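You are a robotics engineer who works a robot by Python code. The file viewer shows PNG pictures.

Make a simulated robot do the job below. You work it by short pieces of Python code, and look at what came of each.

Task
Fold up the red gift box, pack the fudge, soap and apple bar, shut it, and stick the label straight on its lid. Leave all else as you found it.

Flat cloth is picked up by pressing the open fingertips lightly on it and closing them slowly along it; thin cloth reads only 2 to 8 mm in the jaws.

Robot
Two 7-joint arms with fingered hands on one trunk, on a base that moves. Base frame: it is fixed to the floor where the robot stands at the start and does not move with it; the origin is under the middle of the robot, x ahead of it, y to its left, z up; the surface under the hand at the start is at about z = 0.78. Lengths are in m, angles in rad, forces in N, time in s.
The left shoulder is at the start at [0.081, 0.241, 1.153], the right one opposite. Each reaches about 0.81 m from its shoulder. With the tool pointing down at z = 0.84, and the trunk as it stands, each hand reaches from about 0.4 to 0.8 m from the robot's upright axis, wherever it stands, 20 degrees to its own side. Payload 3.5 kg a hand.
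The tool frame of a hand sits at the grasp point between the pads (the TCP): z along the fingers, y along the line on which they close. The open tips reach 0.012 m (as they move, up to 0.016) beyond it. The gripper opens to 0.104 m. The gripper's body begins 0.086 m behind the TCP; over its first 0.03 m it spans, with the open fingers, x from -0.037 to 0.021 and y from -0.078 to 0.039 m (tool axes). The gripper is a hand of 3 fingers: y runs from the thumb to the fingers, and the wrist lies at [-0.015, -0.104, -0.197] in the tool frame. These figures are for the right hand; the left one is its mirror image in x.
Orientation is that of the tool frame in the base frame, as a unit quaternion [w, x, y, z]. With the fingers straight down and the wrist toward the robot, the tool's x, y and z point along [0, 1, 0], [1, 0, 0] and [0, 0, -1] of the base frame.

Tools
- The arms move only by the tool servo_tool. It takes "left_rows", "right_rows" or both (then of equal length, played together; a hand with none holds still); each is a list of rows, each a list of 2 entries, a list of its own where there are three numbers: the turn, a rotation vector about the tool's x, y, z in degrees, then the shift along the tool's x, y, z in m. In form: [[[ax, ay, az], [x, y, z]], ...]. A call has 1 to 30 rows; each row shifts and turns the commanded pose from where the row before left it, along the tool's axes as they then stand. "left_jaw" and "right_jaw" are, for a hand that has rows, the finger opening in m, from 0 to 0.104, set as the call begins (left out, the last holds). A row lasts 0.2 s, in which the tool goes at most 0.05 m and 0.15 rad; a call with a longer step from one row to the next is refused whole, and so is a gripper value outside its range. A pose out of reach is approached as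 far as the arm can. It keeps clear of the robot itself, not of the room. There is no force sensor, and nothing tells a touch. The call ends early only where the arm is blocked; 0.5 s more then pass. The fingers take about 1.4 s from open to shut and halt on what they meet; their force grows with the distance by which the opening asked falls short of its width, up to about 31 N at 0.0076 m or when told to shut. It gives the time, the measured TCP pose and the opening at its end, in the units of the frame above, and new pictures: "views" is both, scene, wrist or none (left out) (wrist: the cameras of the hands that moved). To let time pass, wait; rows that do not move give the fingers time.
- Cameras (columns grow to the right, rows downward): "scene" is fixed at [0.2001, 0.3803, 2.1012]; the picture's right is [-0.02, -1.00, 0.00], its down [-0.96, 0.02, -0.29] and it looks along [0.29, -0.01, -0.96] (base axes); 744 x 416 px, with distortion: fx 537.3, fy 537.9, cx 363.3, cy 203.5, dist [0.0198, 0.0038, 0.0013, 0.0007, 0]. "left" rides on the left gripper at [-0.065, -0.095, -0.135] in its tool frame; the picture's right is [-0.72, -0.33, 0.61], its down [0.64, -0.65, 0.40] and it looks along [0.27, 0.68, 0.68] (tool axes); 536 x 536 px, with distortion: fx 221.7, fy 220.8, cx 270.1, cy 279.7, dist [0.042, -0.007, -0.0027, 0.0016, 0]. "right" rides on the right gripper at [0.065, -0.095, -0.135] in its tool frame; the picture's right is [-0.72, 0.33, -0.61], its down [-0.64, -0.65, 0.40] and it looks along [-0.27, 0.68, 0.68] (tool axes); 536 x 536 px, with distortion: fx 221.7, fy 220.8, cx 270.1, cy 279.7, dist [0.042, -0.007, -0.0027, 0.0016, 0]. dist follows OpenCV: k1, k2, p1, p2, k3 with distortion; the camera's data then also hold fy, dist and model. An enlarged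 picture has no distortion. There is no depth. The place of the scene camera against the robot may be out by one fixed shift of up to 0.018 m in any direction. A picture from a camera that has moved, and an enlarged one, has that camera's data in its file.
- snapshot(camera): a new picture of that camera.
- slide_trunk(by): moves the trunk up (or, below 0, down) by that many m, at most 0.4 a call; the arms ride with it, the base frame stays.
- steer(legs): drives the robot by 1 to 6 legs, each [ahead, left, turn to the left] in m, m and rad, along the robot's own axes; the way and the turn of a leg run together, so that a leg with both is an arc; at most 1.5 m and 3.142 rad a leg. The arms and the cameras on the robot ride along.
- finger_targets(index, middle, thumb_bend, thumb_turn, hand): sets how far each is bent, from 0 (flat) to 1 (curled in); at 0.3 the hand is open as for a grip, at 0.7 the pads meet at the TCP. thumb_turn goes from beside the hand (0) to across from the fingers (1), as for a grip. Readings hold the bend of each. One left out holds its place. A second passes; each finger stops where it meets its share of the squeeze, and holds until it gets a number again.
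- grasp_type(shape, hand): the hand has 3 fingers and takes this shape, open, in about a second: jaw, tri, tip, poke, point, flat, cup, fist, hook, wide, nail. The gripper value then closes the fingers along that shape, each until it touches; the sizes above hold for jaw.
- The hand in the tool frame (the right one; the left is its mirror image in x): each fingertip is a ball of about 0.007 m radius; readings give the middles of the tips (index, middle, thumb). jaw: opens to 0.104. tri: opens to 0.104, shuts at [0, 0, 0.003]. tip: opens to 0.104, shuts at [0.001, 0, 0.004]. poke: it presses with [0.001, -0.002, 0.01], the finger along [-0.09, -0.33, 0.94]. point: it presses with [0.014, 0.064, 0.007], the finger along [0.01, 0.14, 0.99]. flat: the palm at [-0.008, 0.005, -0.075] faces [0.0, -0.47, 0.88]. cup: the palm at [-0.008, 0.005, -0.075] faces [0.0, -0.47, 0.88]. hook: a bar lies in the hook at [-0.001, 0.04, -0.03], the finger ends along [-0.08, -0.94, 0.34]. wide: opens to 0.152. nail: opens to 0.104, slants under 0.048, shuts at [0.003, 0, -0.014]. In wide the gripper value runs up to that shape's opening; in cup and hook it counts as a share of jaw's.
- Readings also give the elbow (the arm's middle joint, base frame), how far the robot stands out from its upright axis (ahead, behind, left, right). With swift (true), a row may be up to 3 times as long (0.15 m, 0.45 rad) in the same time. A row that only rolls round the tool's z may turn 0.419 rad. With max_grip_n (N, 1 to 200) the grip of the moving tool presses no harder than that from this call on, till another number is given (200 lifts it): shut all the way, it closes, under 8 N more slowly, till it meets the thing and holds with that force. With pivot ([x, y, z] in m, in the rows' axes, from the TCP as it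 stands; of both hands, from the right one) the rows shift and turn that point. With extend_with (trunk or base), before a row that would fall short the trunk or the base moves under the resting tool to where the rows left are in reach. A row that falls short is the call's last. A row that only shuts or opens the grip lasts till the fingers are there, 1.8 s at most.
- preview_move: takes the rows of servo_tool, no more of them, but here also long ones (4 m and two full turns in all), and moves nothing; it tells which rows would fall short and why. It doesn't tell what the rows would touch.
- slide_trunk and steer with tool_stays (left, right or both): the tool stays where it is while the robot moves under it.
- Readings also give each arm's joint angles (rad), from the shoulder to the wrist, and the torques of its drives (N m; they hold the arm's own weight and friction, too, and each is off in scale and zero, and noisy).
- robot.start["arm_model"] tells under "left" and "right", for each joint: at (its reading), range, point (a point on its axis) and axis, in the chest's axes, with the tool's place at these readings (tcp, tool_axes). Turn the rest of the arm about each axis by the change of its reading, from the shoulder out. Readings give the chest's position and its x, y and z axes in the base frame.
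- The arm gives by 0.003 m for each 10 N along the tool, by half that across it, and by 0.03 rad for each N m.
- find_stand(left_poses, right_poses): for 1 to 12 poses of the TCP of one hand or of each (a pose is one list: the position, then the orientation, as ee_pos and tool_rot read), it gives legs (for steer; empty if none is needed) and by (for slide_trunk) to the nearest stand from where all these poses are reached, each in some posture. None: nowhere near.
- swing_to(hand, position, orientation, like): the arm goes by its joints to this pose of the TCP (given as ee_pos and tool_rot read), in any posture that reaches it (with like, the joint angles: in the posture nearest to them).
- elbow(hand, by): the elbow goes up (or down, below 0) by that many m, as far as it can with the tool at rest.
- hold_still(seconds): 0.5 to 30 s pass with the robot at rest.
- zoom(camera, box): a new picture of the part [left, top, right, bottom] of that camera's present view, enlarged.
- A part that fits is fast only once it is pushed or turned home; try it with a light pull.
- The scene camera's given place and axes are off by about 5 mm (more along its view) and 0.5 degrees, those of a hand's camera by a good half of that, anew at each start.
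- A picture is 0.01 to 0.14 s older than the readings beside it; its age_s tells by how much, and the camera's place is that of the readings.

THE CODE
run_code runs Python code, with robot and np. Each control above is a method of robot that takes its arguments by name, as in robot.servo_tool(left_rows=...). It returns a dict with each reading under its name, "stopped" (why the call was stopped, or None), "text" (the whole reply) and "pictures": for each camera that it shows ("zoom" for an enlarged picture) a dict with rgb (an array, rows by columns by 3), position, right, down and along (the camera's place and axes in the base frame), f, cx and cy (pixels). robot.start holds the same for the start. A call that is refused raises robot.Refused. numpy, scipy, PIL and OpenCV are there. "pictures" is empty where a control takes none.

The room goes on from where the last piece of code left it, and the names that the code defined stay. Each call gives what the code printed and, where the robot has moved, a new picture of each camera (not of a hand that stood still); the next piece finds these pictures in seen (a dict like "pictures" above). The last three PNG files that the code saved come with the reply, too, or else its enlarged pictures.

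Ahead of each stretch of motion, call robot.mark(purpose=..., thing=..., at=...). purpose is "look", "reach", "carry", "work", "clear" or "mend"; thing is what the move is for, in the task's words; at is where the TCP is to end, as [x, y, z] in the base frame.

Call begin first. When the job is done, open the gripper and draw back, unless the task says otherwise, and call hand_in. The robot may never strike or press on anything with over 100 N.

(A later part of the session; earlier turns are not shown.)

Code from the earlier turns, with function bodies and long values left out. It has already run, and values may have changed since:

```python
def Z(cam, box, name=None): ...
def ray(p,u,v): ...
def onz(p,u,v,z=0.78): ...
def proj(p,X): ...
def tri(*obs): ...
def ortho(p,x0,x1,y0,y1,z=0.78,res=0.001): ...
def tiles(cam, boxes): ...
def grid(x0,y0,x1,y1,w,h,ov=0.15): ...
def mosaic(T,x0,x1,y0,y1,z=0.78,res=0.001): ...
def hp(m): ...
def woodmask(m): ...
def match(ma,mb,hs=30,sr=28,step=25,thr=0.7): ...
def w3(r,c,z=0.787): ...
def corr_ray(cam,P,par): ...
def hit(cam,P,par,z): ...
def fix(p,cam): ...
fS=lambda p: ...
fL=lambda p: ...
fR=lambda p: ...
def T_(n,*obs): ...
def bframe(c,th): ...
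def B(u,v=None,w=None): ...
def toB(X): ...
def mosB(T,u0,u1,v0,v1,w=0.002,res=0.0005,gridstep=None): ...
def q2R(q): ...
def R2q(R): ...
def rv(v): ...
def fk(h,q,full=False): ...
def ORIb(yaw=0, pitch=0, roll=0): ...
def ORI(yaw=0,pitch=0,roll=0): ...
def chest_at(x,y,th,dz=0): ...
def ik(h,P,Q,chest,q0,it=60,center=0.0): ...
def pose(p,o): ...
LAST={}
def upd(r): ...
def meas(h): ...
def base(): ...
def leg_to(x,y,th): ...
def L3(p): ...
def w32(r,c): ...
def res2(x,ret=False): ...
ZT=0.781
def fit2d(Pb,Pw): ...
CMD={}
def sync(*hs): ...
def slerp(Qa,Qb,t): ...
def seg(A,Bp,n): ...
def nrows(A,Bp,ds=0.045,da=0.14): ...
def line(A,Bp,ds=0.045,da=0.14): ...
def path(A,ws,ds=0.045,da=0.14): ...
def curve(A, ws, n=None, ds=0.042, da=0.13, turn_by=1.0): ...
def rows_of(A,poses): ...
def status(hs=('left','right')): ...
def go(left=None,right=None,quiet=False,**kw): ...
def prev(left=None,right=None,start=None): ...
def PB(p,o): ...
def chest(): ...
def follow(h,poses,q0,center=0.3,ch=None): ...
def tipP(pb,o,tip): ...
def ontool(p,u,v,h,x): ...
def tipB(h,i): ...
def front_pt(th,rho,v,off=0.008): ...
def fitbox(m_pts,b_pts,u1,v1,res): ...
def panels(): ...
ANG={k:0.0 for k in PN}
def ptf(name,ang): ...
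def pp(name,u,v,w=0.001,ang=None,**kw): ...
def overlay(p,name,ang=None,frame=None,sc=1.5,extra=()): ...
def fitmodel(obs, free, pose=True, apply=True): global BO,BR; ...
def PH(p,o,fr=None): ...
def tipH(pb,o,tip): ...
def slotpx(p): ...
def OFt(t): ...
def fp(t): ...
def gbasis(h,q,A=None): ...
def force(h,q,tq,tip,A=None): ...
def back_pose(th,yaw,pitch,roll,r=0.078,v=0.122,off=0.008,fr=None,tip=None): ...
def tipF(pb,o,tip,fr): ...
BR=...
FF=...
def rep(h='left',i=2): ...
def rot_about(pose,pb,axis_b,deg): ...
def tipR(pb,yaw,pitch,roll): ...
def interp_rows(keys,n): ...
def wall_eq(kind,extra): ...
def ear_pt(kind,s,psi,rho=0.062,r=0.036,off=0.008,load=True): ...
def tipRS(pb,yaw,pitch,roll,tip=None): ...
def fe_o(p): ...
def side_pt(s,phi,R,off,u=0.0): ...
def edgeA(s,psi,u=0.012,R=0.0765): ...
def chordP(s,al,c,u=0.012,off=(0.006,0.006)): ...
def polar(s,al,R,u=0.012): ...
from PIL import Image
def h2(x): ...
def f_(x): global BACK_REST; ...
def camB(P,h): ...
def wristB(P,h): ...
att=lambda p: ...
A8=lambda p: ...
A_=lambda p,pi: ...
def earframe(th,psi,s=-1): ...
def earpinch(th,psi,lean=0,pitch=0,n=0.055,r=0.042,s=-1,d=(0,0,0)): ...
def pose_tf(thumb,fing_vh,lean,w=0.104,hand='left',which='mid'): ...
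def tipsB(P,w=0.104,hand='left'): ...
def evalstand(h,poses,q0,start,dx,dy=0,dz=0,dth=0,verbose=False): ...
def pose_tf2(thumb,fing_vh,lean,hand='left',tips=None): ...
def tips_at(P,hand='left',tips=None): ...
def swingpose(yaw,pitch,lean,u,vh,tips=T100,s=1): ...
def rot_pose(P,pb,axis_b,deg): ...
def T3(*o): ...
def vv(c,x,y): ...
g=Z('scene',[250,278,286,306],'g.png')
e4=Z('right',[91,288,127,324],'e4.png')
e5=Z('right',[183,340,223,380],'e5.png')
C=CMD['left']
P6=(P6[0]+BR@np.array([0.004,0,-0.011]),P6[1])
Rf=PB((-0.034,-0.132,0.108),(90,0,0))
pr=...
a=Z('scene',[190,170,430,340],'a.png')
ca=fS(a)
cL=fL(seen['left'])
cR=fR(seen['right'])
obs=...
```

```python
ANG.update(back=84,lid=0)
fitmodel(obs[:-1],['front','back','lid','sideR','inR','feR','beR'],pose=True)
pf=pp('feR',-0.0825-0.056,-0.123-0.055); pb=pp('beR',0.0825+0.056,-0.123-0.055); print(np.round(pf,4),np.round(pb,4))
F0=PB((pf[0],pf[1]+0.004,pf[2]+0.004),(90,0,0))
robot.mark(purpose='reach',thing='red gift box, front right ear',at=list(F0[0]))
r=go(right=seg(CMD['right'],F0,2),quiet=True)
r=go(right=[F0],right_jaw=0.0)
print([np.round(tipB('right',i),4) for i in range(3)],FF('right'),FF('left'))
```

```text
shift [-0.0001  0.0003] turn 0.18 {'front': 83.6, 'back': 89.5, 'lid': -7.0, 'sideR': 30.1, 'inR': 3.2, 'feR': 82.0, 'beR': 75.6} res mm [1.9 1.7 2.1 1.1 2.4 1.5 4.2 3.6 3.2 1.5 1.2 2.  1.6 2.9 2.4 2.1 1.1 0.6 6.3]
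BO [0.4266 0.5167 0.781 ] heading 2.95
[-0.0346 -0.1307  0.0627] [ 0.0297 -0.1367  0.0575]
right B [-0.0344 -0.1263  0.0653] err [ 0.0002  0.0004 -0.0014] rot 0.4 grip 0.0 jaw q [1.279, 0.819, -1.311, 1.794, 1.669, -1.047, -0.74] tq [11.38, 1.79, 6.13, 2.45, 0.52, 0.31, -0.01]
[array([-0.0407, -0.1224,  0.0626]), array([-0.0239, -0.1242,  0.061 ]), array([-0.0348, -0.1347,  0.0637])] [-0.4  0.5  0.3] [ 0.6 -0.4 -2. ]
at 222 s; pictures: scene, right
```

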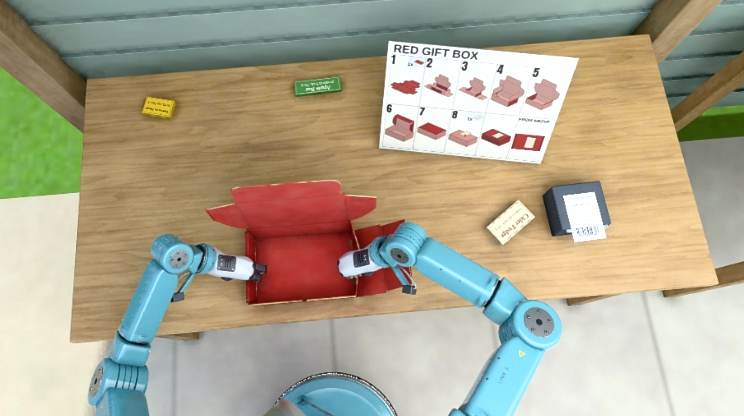

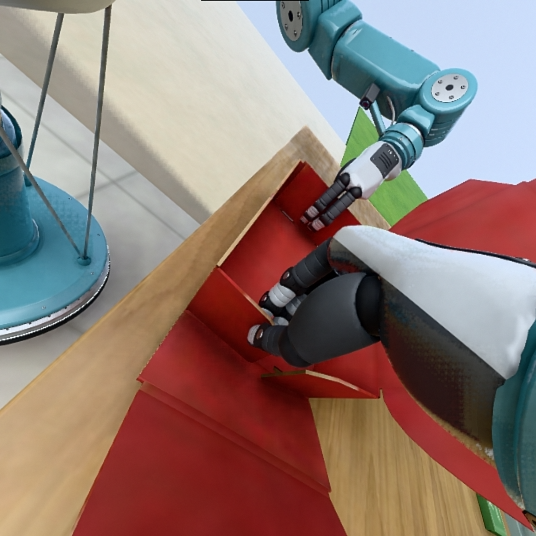

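```python
ANG.update(back=84,lid=0,beR=78)
C=CMD['right']; F1=(C[0]+BR@np.array([0.0065,0.005,-0.011]),C[1])
robot.mark(purpose='work',thing='red gift box, front wall',at=list(F1[0]))
r=go(right=seg(C,F1,3))
print([np.round(tipB('right',i),4) for i in range(3)],FF('right'),FF('left'))
g3=Z('left',[265,175,365,285],'g3.png'); a=Z('scene',[190,170,430,340],'a.png')
```

```text
right B [-0.0268 -0.1213  0.0584] err [0.0013 0.0004 0.0027] rot 0.3 grip 0.0 jaw q [1.271, 0.785, -1.312, 1.745, 1.669, -1.045, -0.763] tq [9.34, 1.29, 3.73, 1.25, -0.22, 0.07, -0.08]
[array([-0.0317, -0.1186,  0.0561]), array([-0.0156, -0.1187,  0.0537]), array([-0.0266, -0.1287,  0.0565])] [ 1.   1.4 -7.7] [-0.5 -0.3 -1.7]
at 223 s; pictures: scene, right, g3.png, a.png
```

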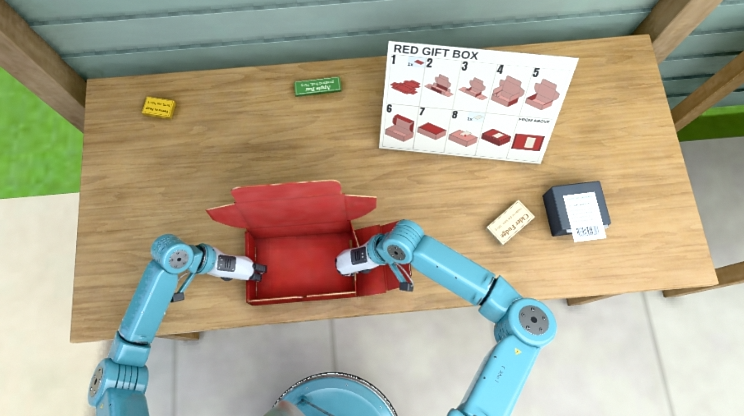

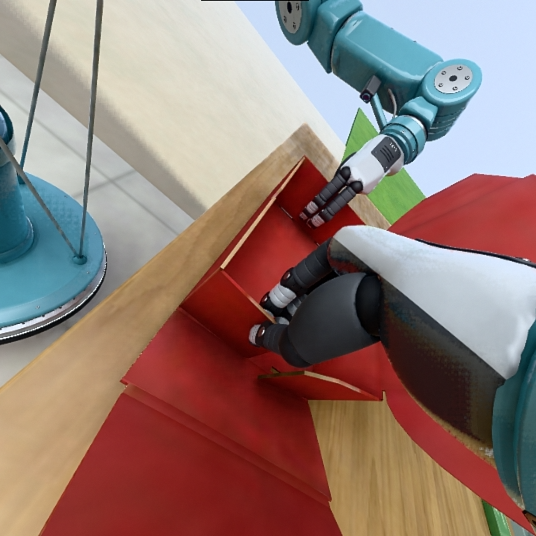

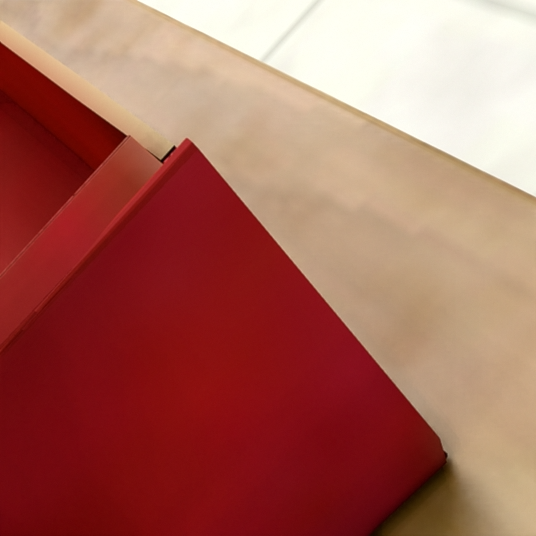

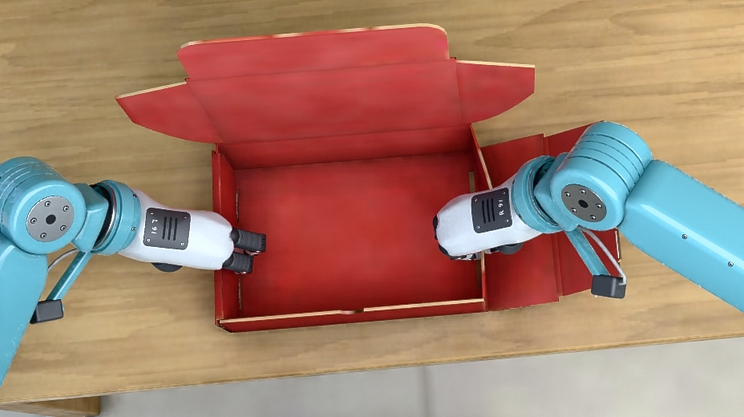

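```python
pb=pp('beR',0.0825+0.056,-0.123-0.055); print(np.round(pb,4))
B0=PB((pb[0],pb[1]+0.004,pb[2]+0.004),(90,0,0))
C=CMD['right']
robot.mark(purpose='reach',thing='red gift box, back right ear',at=list(B0[0]))
r=go(right=[C,(C[0]+BR@np.array([0,-0.002,0.005]),C[1]),PB((-0.022,-0.130,0.065),(90,0,0)),PB((0.008,-0.131,0.067),(90,0,0)),B0],right_jaw=0.036,quiet=True)
r=go(right=[B0],right_jaw=0.0)
print([np.round(tipB('right',i),4) for i in range(3)],FF('right'),FF('left'))
g3=Z('left',[265,175,365,285],'g3.png'); a=Z('scene',[190,170,430,340],'a.png')
```

```text
[ 0.0349 -0.1344  0.0623]
right B [ 0.0361 -0.1292  0.0626] err [ 0.0012  0.0012 -0.0037] rot 0.4 grip 0.0007 jaw q [1.314, 0.654, -1.265, 1.435, 1.749, -1.147, -0.949] tq [13.89, 2.57, 6.4, 1.37, 0.03, 0.17, 0.04]
[array([ 0.0293, -0.1274,  0.0607]), array([ 0.0494, -0.1241,  0.0584]), array([ 0.0378, -0.1382,  0.0605])] [ 1.1 -2.   0.6] [-0.7  1.5 -1.9]
at 228 s; pictures: scene, right, g3.png, a.png
```

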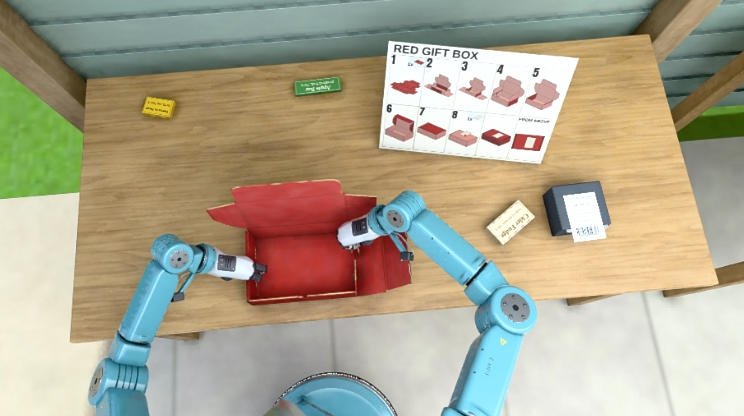

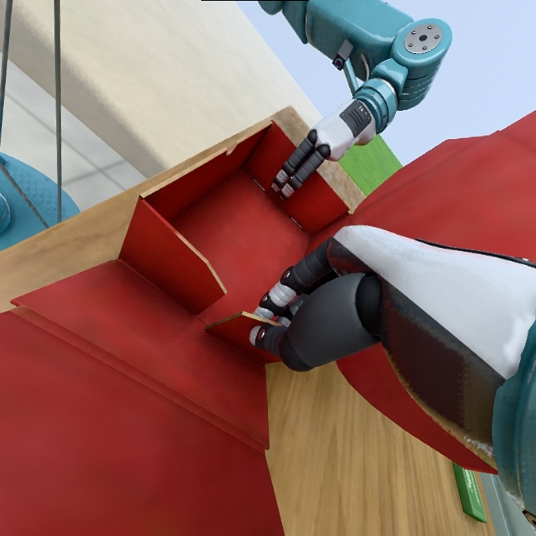

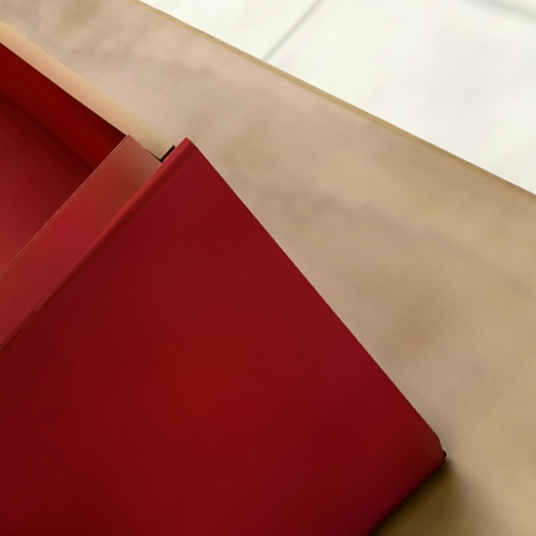

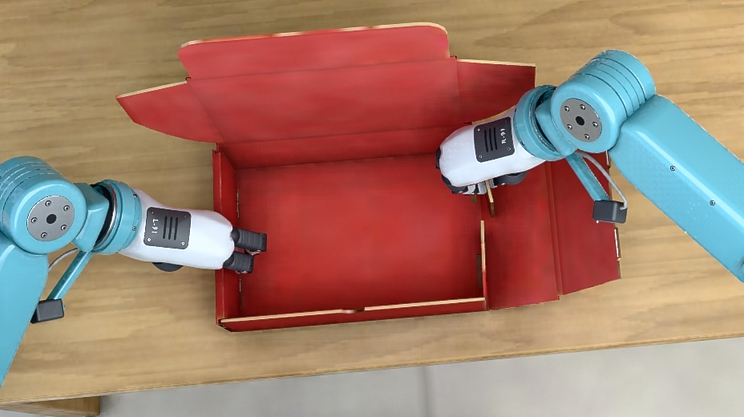

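```python
C=CMD['right']; B1=(C[0]+BR@np.array([-0.008,0.0075,-0.0125]),C[1])
robot.mark(purpose='work',thing='red gift box, back wall',at=list(B1[0]))
r=go(right=seg(C,B1,3))
print([np.round(tipB('right',i),4) for i in range(3)],FF('right'),FF('left'))
a=Z('scene',[190,170,430,340],'a.png'); e=Z('right',[235,155,325,245],'e.png')
```

```text
right B [ 0.0284 -0.1214  0.0555] err [0.0015 0.0015 0.0017] rot 0.3 grip 0.0 jaw q [1.319, 0.661, -1.304, 1.47, 1.745, -1.101, -0.927] tq [9.42, 3.22, 2.79, 0.57, -0.73, -0.07, 0.05]
[array([ 0.0216, -0.1196,  0.0536]), array([ 0.0418, -0.1185,  0.0519]), array([ 0.0282, -0.1301,  0.0539])] [ 1.4 -0.8 -9.5] [-1.8  2.4 -1. ]
at 229 s; pictures: scene, right, a.png, e.png
```

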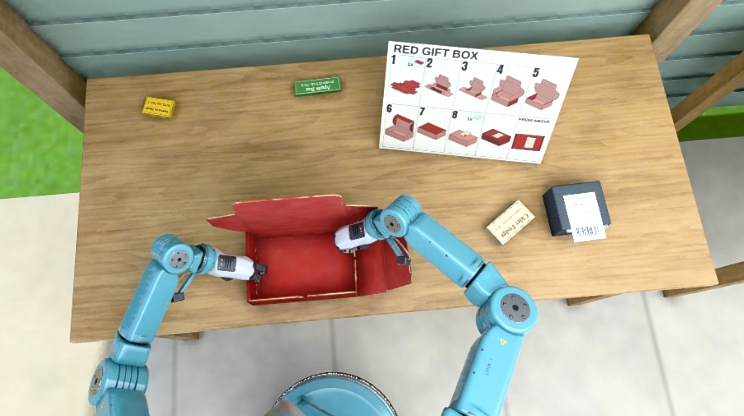

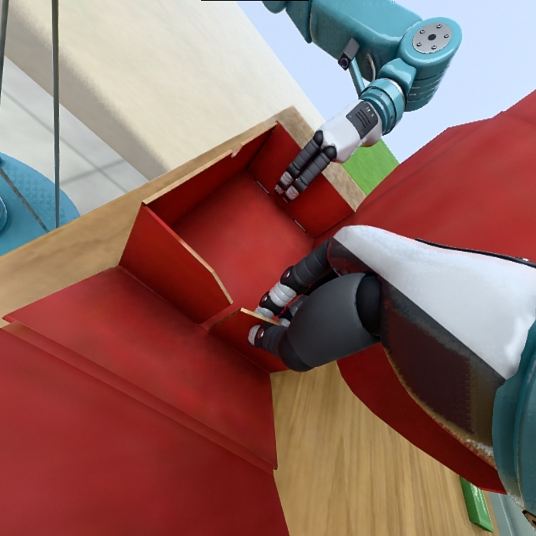

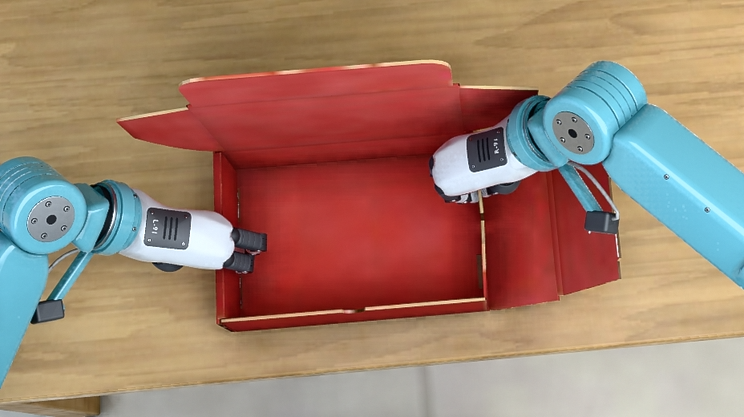

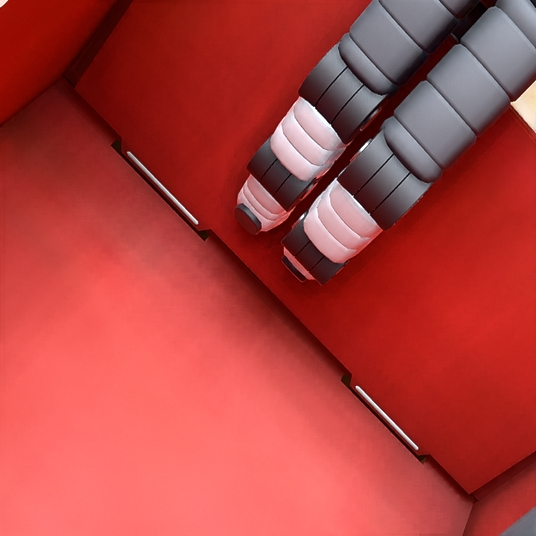

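```python
ANG.update(front=91,back=90)
def RP(u,v,h,lean=12): return rot_pose(PB((u,v,h),(90,4,0)),(u,v,h),(0,1,0),-lean)
C=CMD['right']
robot.mark(purpose='clear',thing='red gift box, back right ear',at=list(C[0]+np.array([0,0,0.06])))
r=go(right=[C,(C[0]+BR@np.array([0,0,0.006]),C[1]),(C[0]+BR@np.array([-0.002,0,0.03]),C[1]),(C[0]+BR@np.array([-0.008,0.003,0.06]),C[1])],right_jaw=0.024,quiet=True)
pr=curve(CMD['right'],[RP(-0.03,-0.03,0.122,6),RP(-0.058,0.07,0.120,12),RP(-0.060,0.110,0.112),RP(-0.060,0.1175,0.103)])
print(len(pr),robot.preview_move(right_rows=rows_of(CMD['right'],pr+[RP(-0.060,0.112,0.07)]))['text'][:300])
robot.mark(purpose='reach',thing='red gift box, left ridge',at=list(pr[-1][0]))
r=go(right=pr,right_jaw=0.0)
print([np.round(tipB('right',i),4) for i in range(3)],FF('right'),FF('left'))
a=Z('scene',[190,170,430,340],'a.png'); g3=Z('left',[235,135,365,285],'g3.png')
```

```text
7 every row is in reach
right fingertips at the last pose, as now bent (base frame): [[0.355, 0.645, 0.845], [0.371, 0.646, 0.848], [0.363, 0.606, 0.844]]
right B [-0.0591  0.119   0.1004] err [ 0.0009  0.0015 -0.0026] rot 0.6 grip 0.0002 jaw q [1.389, 0.206, -1.447, 1.744, 1.098, -0.956, -0.101] tq [12.18, -1.07, 6.37, 2.61, -0.12, 0.65, 0.03]
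[array([-0.0639,  0.1206,  0.0955]), array([-0.0478,  0.1189,  0.0998]), array([-0.0578,  0.1182,  0.0997])] [ 0.2  0.8 -0. ] [-0.1 -0.8 -1.3]
at 234 s; pictures: scene, right, a.png, g3.png
```

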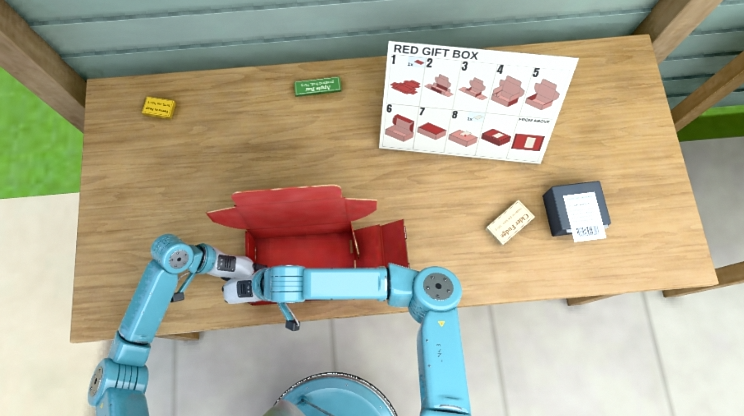

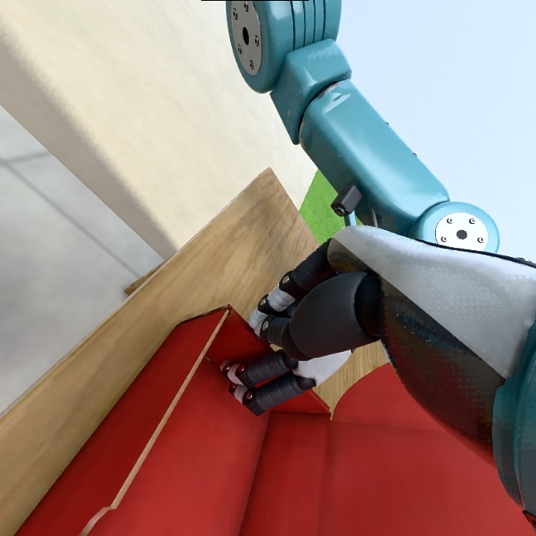

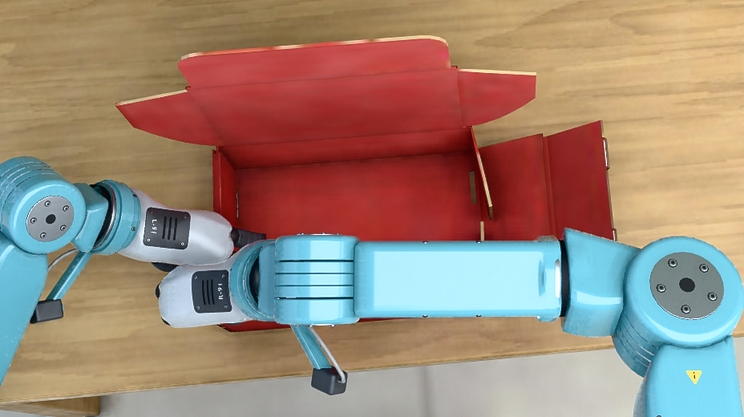

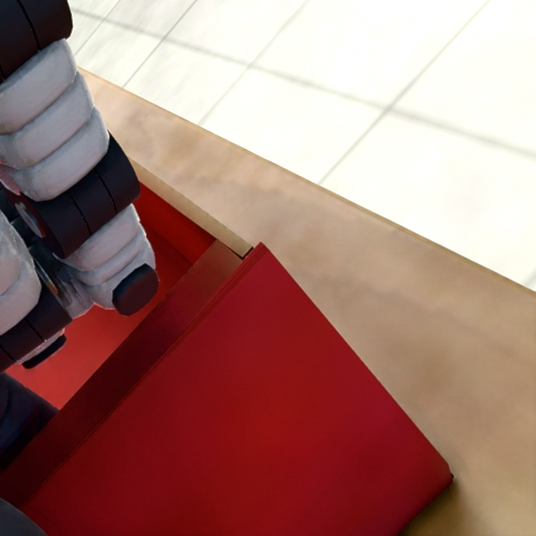

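```python
pr=[RP(-0.060,v,h) for v,h in ((0.119,0.096),(0.118,0.090),(0.1165,0.084),(0.115,0.078),(0.114,0.073),(0.1135,0.071),(0.1135,0.071))]
C=CMD['left']; pl=[(C[0]+BR@np.array([0,0,-d]),C[1]) for d in (0,0.002,0.004,0.006,0.008,0.009,0.009)]
robot.mark(purpose='work',thing='red gift box, left ridge',at=list(pr[-1][0]))
r=go(right=pr,left=pl)
print([np.round(tipB('right',i),4) for i in range(3)],FF('right'),FF('left'))
print([np.round(tipB('left',i),4) for i in range(3)],LAST['left_bend'],r['stopped'],r['text'][-120:])
g3=Z('left',[235,135,365,285],'g3.png'); g=Z('scene',[235,232,285,272],'g.png'); e=Z('right',[190,330,270,410],'e.png')
```

```text
left B [-0.0165  0.1345  0.0238] err [0.0009 0.0013 0.0082] rot 0.8 grip 0.013 jaw q [0.799, 0.485, -0.592, 1.536, 1.377, -1.506, -1.103] tq [5.72, 1.63, -0.03, 0.05, -1.36, -0.1, -0.06]
right B [-0.059   0.1212  0.0933] err [0.001  0.0077 0.0223] rot 1.7 grip 0.0002 jaw q [1.353, 0.223, -1.447, 1.745, 1.072, -0.904, -0.119] tq [-2.92, 6.21, -12.17, -3.07, 0.9, -5.87, -0.31]
[array([-0.0648,  0.1221,  0.0897]), array([-0.0477,  0.1211,  0.0928]), array([-0.0573,  0.1204,  0.0922])] [ -2.3  -6.5 -41.4] [  1.7  -2.  -16.9]
[array([-0.0234,  0.1145,  0.021 ]), array([-0.0054,  0.1139,  0.0213]), array([-0.0187,  0.1325,  0.0238])] [0.6, 0.62, 0.72, 1.0] None n: [-0.0082, 0.4926, 1.1566]
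chest axes: [[0.9836, 0.0642, -0.1683], [-0.0651, 0.9979, 0.0001], [0.168, 0.0108, 0.9857]]
at 235 s; pictures: scene, right, g3.png, g.png, e.png
```

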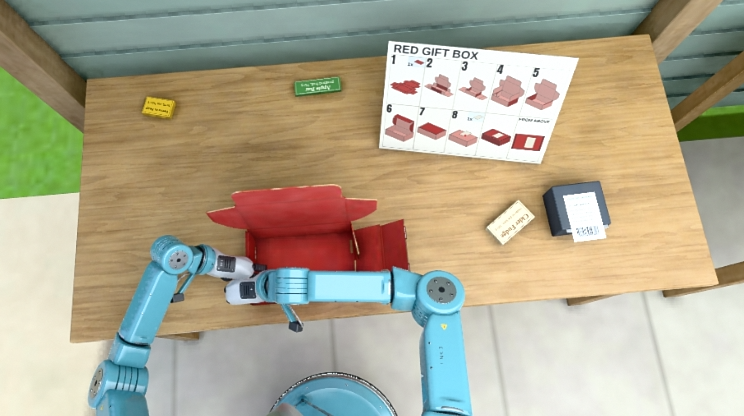

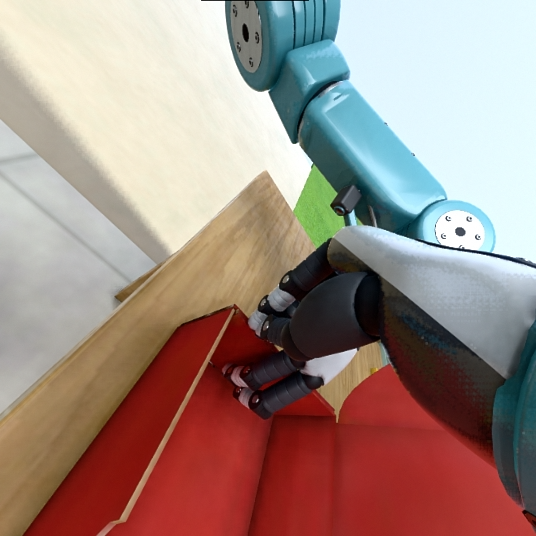

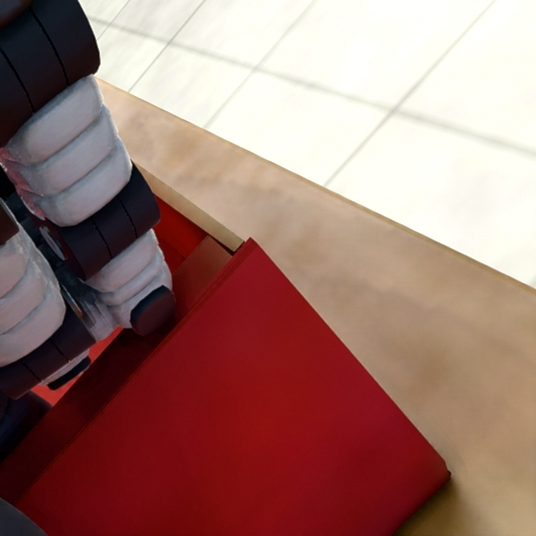

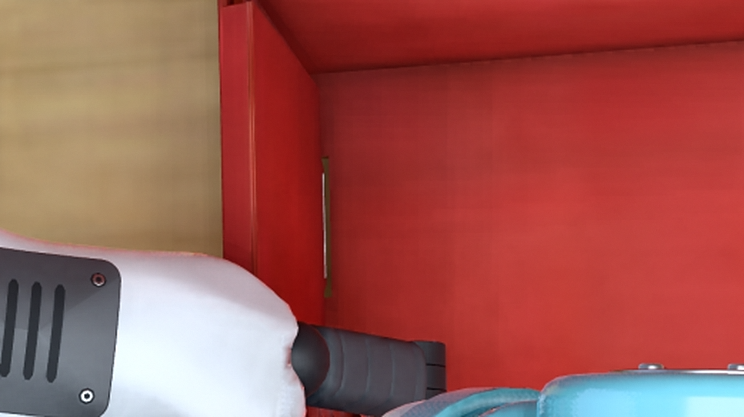

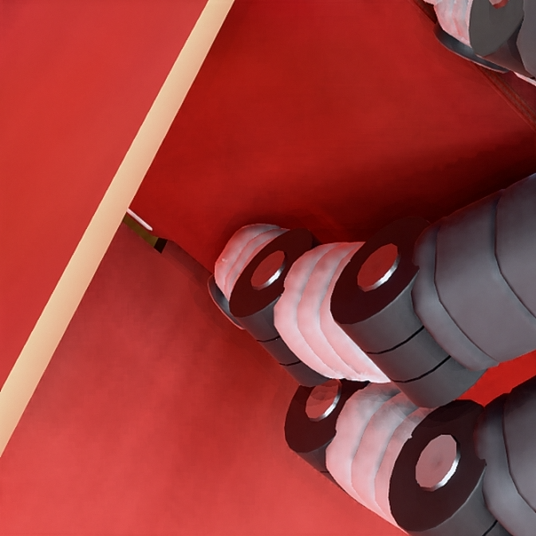

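```python
g4=Z('left',[240,205,300,265],'g4.png'); Image.fromarray(g4['rgb']).resize((1072,1072),Image.LANCZOS).save('g4.png')
c3=fL(g3)
def onu(c,x,y,u):
    p0=toB(onz(c,x,y,ZT+0.05)); p1=toB(onz(c,x,y,ZT+0.10)); t=(u-p0[0])/(p1[0]-p0[0]); return np.round(p0+t*(p1-p0),4)
def onh(c,x,y,h): return np.round(toB(onz(c,x,y,ZT+h)),4)
print('cam',np.round(toB(c3['position']),3))
for h in (0.081,0.082,0.083): print(h,'nail',onh(c3,143,334,h),'strip in',onh(c3,209,237,h),'side',onh(c3,251,238,h))
```

```text
cam [-0.069  0.246  0.153]
0.081 nail [-0.061   0.1214  0.081 ] strip in [-0.0807  0.1157  0.081 ] side [-0.0846  0.1263  0.081 ]
0.082 nail [-0.0611  0.1231  0.082 ] strip in [-0.0806  0.1175  0.082 ] side [-0.0844  0.1279  0.082 ]
0.083 nail [-0.0612  0.1249  0.083 ] strip in [-0.0804  0.1193  0.083 ] side [-0.0842  0.1296  0.083 ]
at 235 s; pictures: g4.png
```

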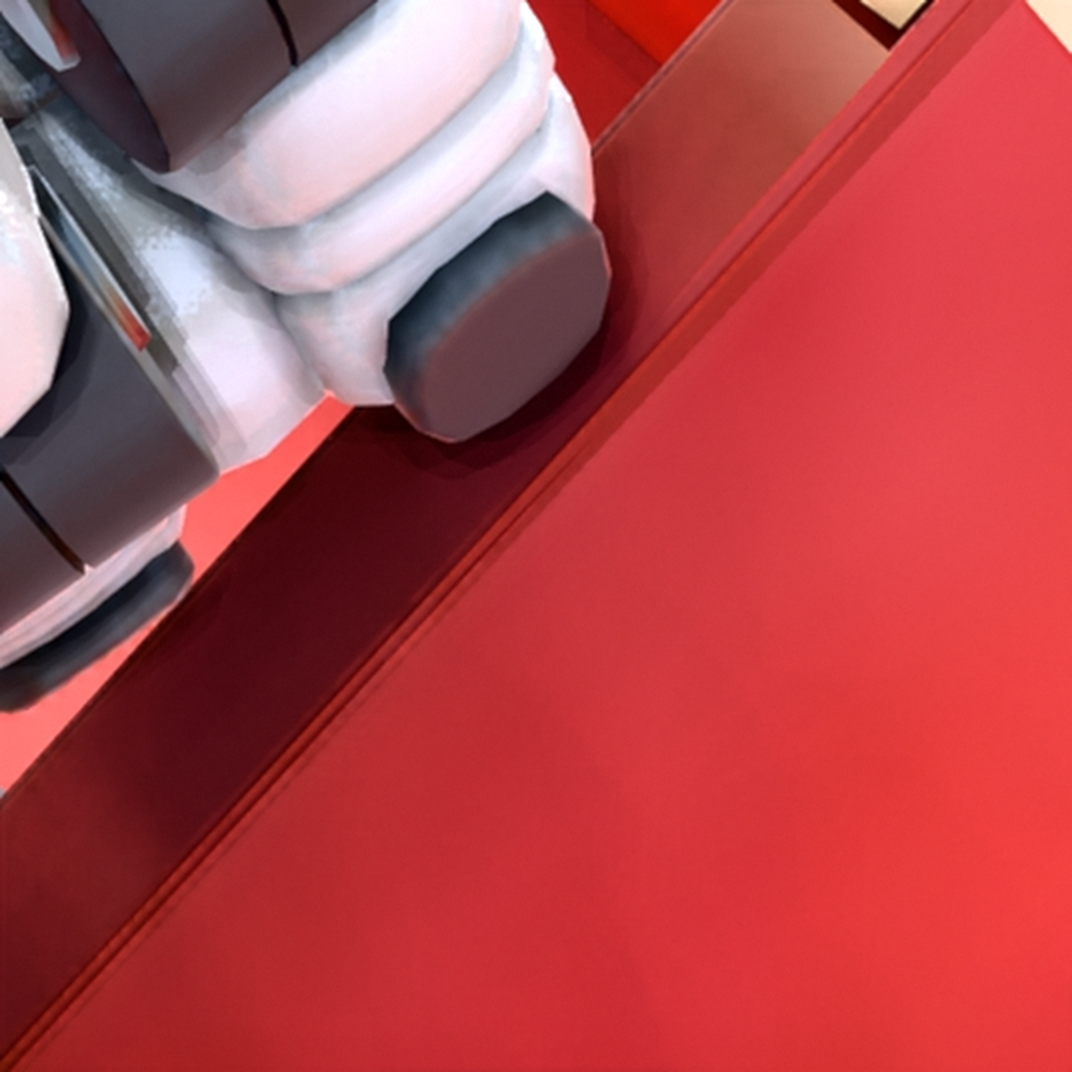

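```python
pr=[RP(-0.060,v,h) for v,h in ((0.1135,0.082),(0.114,0.090),(0.1135,0.090),(0.112,0.082),(0.110,0.074),(0.1085,0.068),(0.1075,0.064))]
robot.mark(purpose='work',thing='red gift box, left ridge',at=list(pr[-1][0]))
r=go(right=pr)
print([np.round(tipB('right',i),4) for i in range(3)],FF('right'),FF('left'))
print([np.round(tipB('left',i),4) for i in range(3)],LAST['left_bend'],r['stopped'])
g3=Z('left',[235,135,365,285],'g3.png'); g=Z('scene',[235,232,285,272],'g.png'); e=Z('right',[190,330,270,410],'e.png')
```

```text
STOPPED stopped in row 7 (right hand): the arm was blocked; the commanded pose is now the measured one
left B [-0.0133  0.1339  0.0258] err [0.0041 0.0007 0.0102] rot 0.9 grip 0.013 jaw q [0.801, 0.489, -0.588, 1.546, 1.381, -1.51, -1.1] tq [10.09, 1.54, 2.73, 2.66, 0.09, 0.1, 0.01]
right B [-0.0595  0.1171  0.0925] err [0.0005 0.0096 0.0285] rot 2.8 grip 0.0002 jaw q [1.337, 0.243, -1.433, 1.766, 1.059, -0.897, -0.12] tq [12.25, -1.6, 5.54, 2.31, -0.13, 0.4, -0.02]
t: 237.3
left_ee_pos: [0.4064, 0.6498, 0.8068]
left_tool_rot: [0.039, 0.999, -0.024, 0.002]
left_grip_width: 0.013
left_shape: jaw
left_bend: [0.6, 0.61, 0.72, 1.0]
left_fingertips: [[-0.0049, 0.0203, 0.0043], [0.0131, 0.0192, 0.004], [-0.0011, 0.0018, -0.0002]]
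left_joint angles: [0.801, 0.489, -0.588, 1.546, 1.381, -1.51, -1.1]
left_joint torques: [10.09, 1.54, 2.73, 2.66, 0.09, 0.1, 0.01]
left_elbow: [0.1744, 0.8749, 0.9406]
right_ee_pos: [0.3612, 0.6306, 0.8735]
right_tool_rot: [0.105, -0.028, 0.992, 0.062]
right_grip_width: 0.0002
right_shape: jaw
right_bend: [0.7, 0.72, 0.73, 1.0]
right_
[array([-0.0625,  0.1224,  0.0887]), array([-0.0489,  0.1192,  0.0916]), array([-0.0585,  0.1153,  0.0916])] [ 0.5  0.7 -1.6] [ 0.4 -0.9 -4.4]
[array([-0.0202,  0.114 ,  0.0231]), array([-0.0022,  0.1133,  0.0234]), array([-0.0146,  0.1323,  0.0261])] [0.6, 0.61, 0.72, 1.0] stopped in row 7 (right hand): the arm was blocked; the commanded pose is now the measured one
at 237 s; pictures: scene, right, g3.png, g.png, e.png
```

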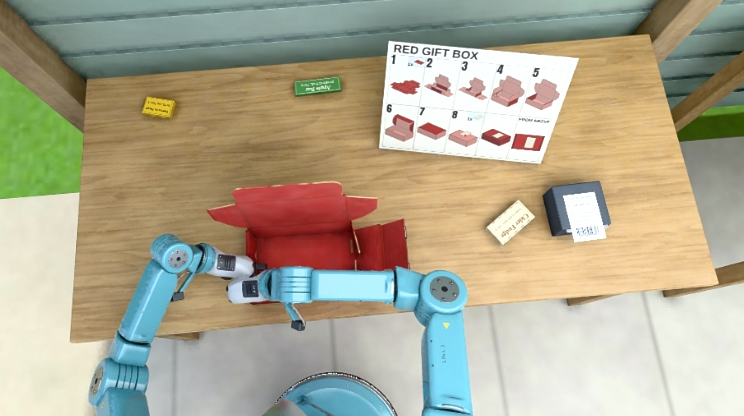

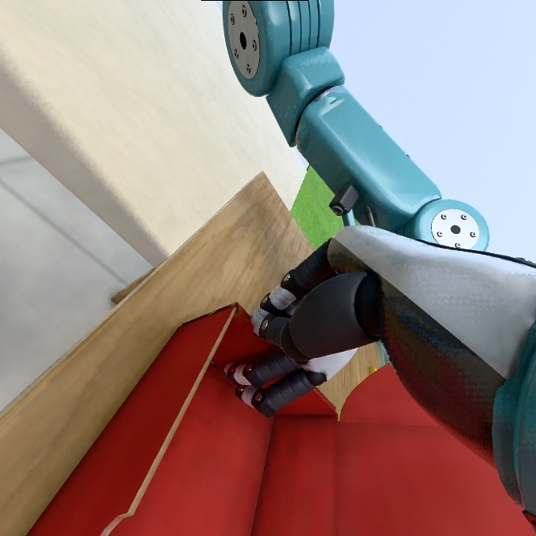

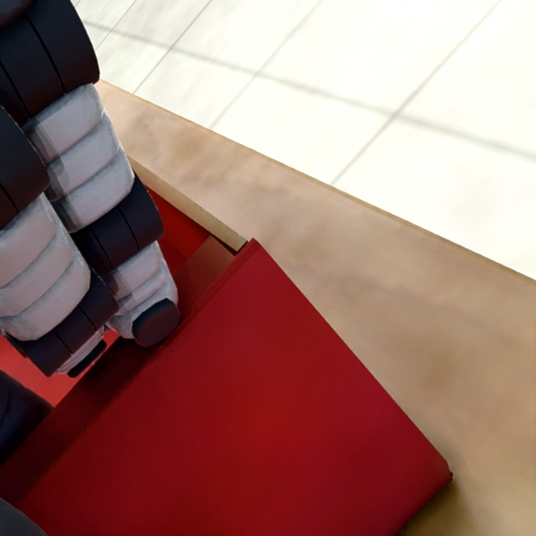

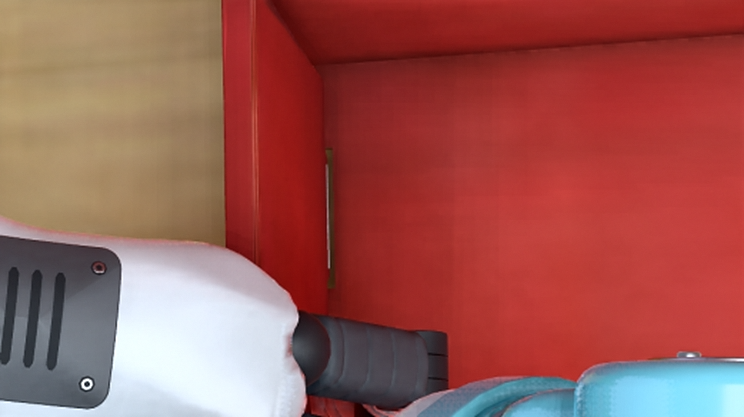

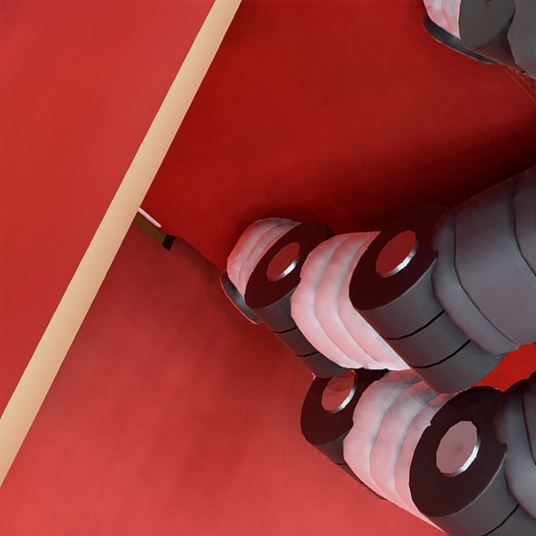

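```python
sync('left','right')
e=Z('right',[217,290,257,330],'e.png'); Image.fromarray(e['rgb']).resize((1072,1072),Image.LANCZOS).save('e.png')
e4=Z('right',[195,345,235,385],'e4.png'); Image.fromarray(e4['rgb']).resize((1072,1072),Image.LANCZOS).save('e4.png')
e5=Z('right',[315,392,355,432],'e5.png'); Image.fromarray(e5['rgb']).resize((1072,1072),Image.LANCZOS).save('e5.png')
```

```text
at 237 s; pictures: e.png, e4.png, e5.png
```

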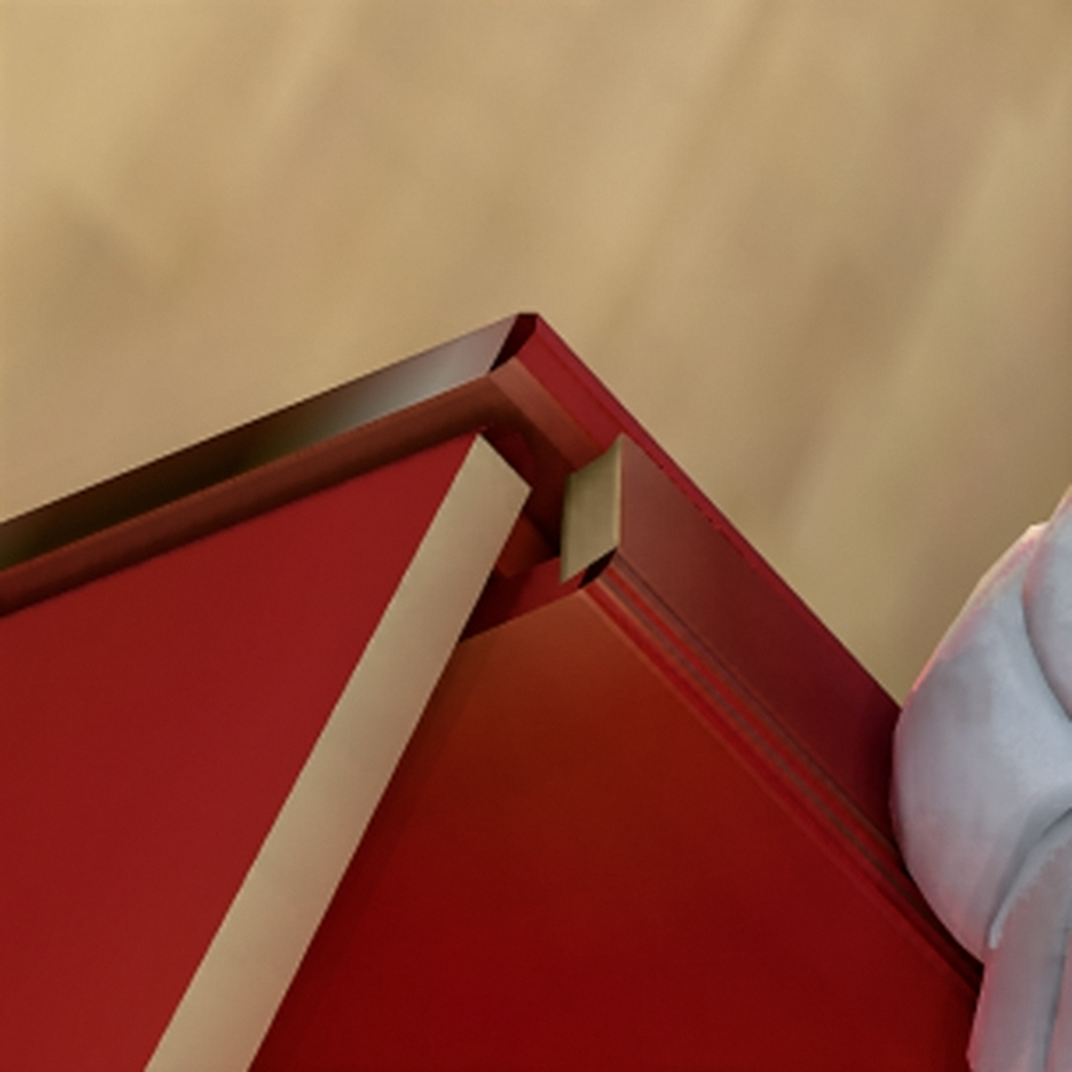

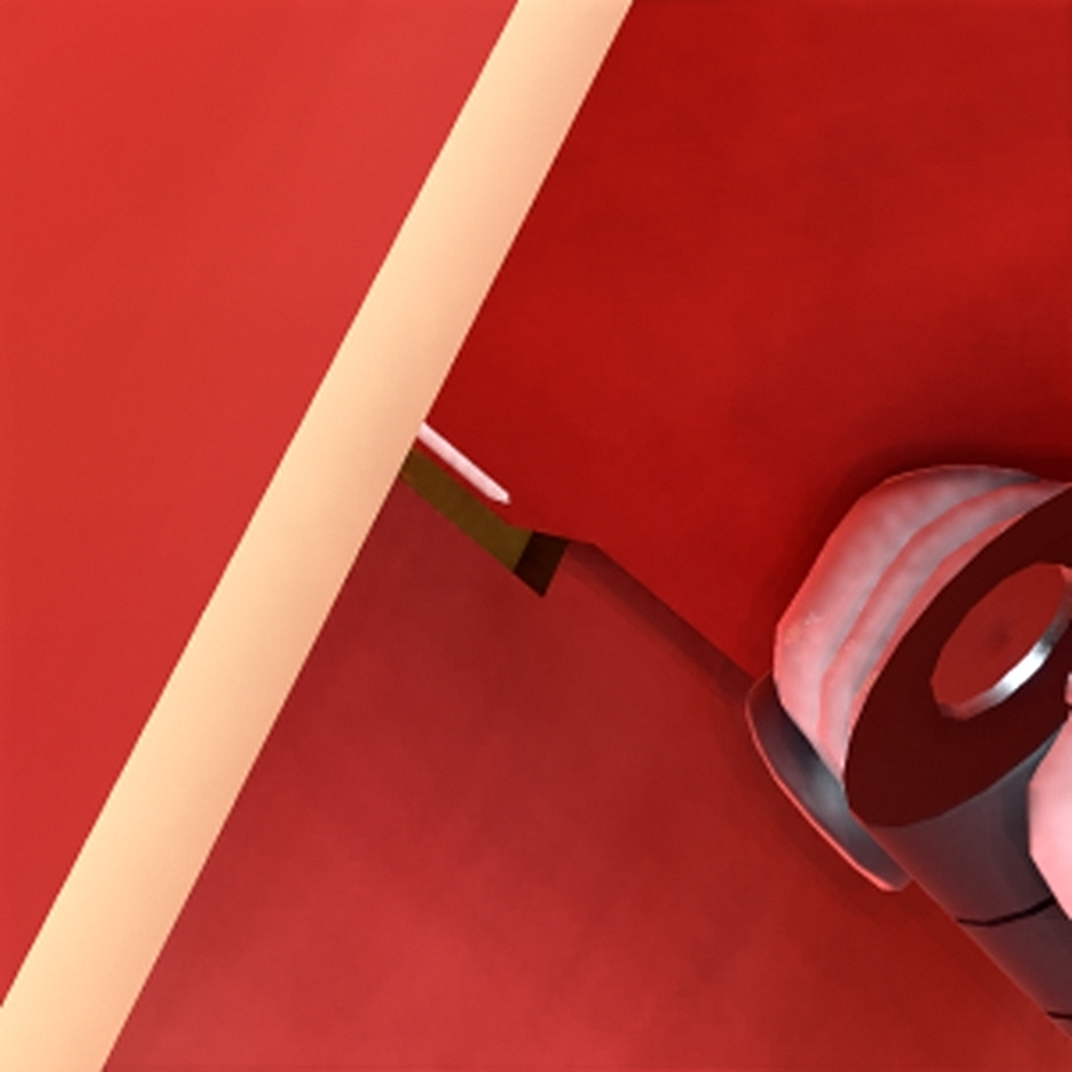

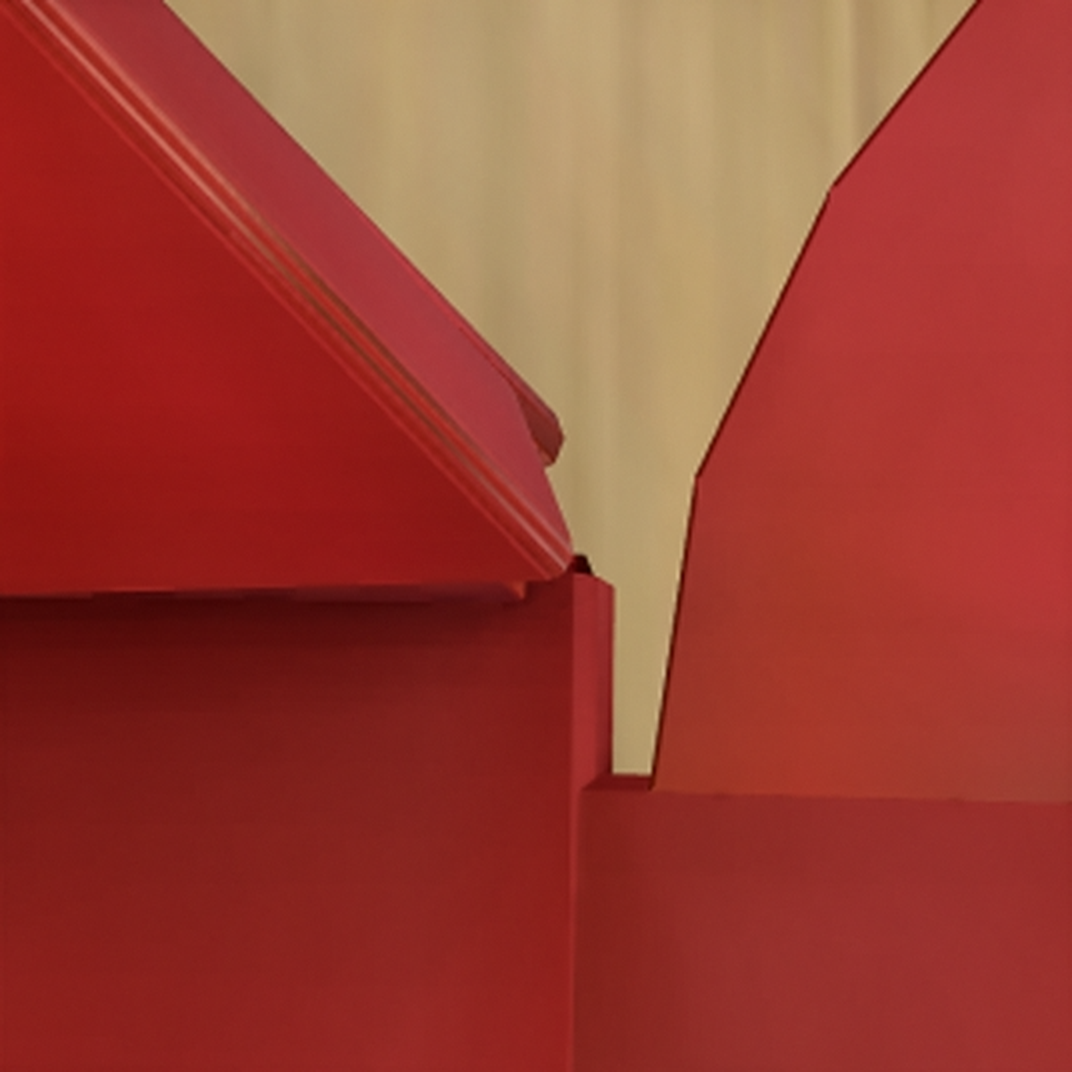

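```python
up=PB((-0.062,0.104,0.118),(90,0,0))
robot.mark(purpose='mend',thing='red gift box, left ridge',at=list(up[0]))
r=go(right=seg(CMD['right'],up,2),quiet=True)
r=robot.grasp_type(shape='fist',hand='right'); upd(r); status()
print(LAST['right_fingertips'],LAST['right_bend'],[np.round(tipB('right',i),4) for i in range(3)])
g3=Z('left',[170,60,370,260],'g3.png'); a=Z('scene',[190,170,430,340],'a.png')
```

```text
left B [-0.013   0.1338  0.0259] err [ 0.0003 -0.0001  0.0001] rot 0.2 grip 0.0123 jaw q [0.799, 0.487, -0.59, 1.543, 1.379, -1.506, -1.101] tq [9.35, 2.52, 2.75, 2.11, -0.14, 0.0, -0.04]
right B [-0.061   0.105   0.1178] err [ 0.001   0.001  -0.0002] rot 0.4 grip 0.0 fist q [1.433, 0.183, -1.381, 1.62, 1.379, -1.08, -0.192] tq [13.3, -1.07, 6.23, 2.22, 0.11, 0.44, -0.02]
[[0.0046, -0.0059, -0.0557], [-0.0096, -0.0068, -0.0548], [0.0215, 0.021, -0.0191]] [0.99, 0.98, 0.89, 0.65] [array([-0.0657,  0.0994,  0.1735]), array([-0.0515,  0.0985,  0.1727]), array([-0.0825,  0.1261,  0.1367])]
at 241 s; pictures: scene, right, g3.png, a.png
```

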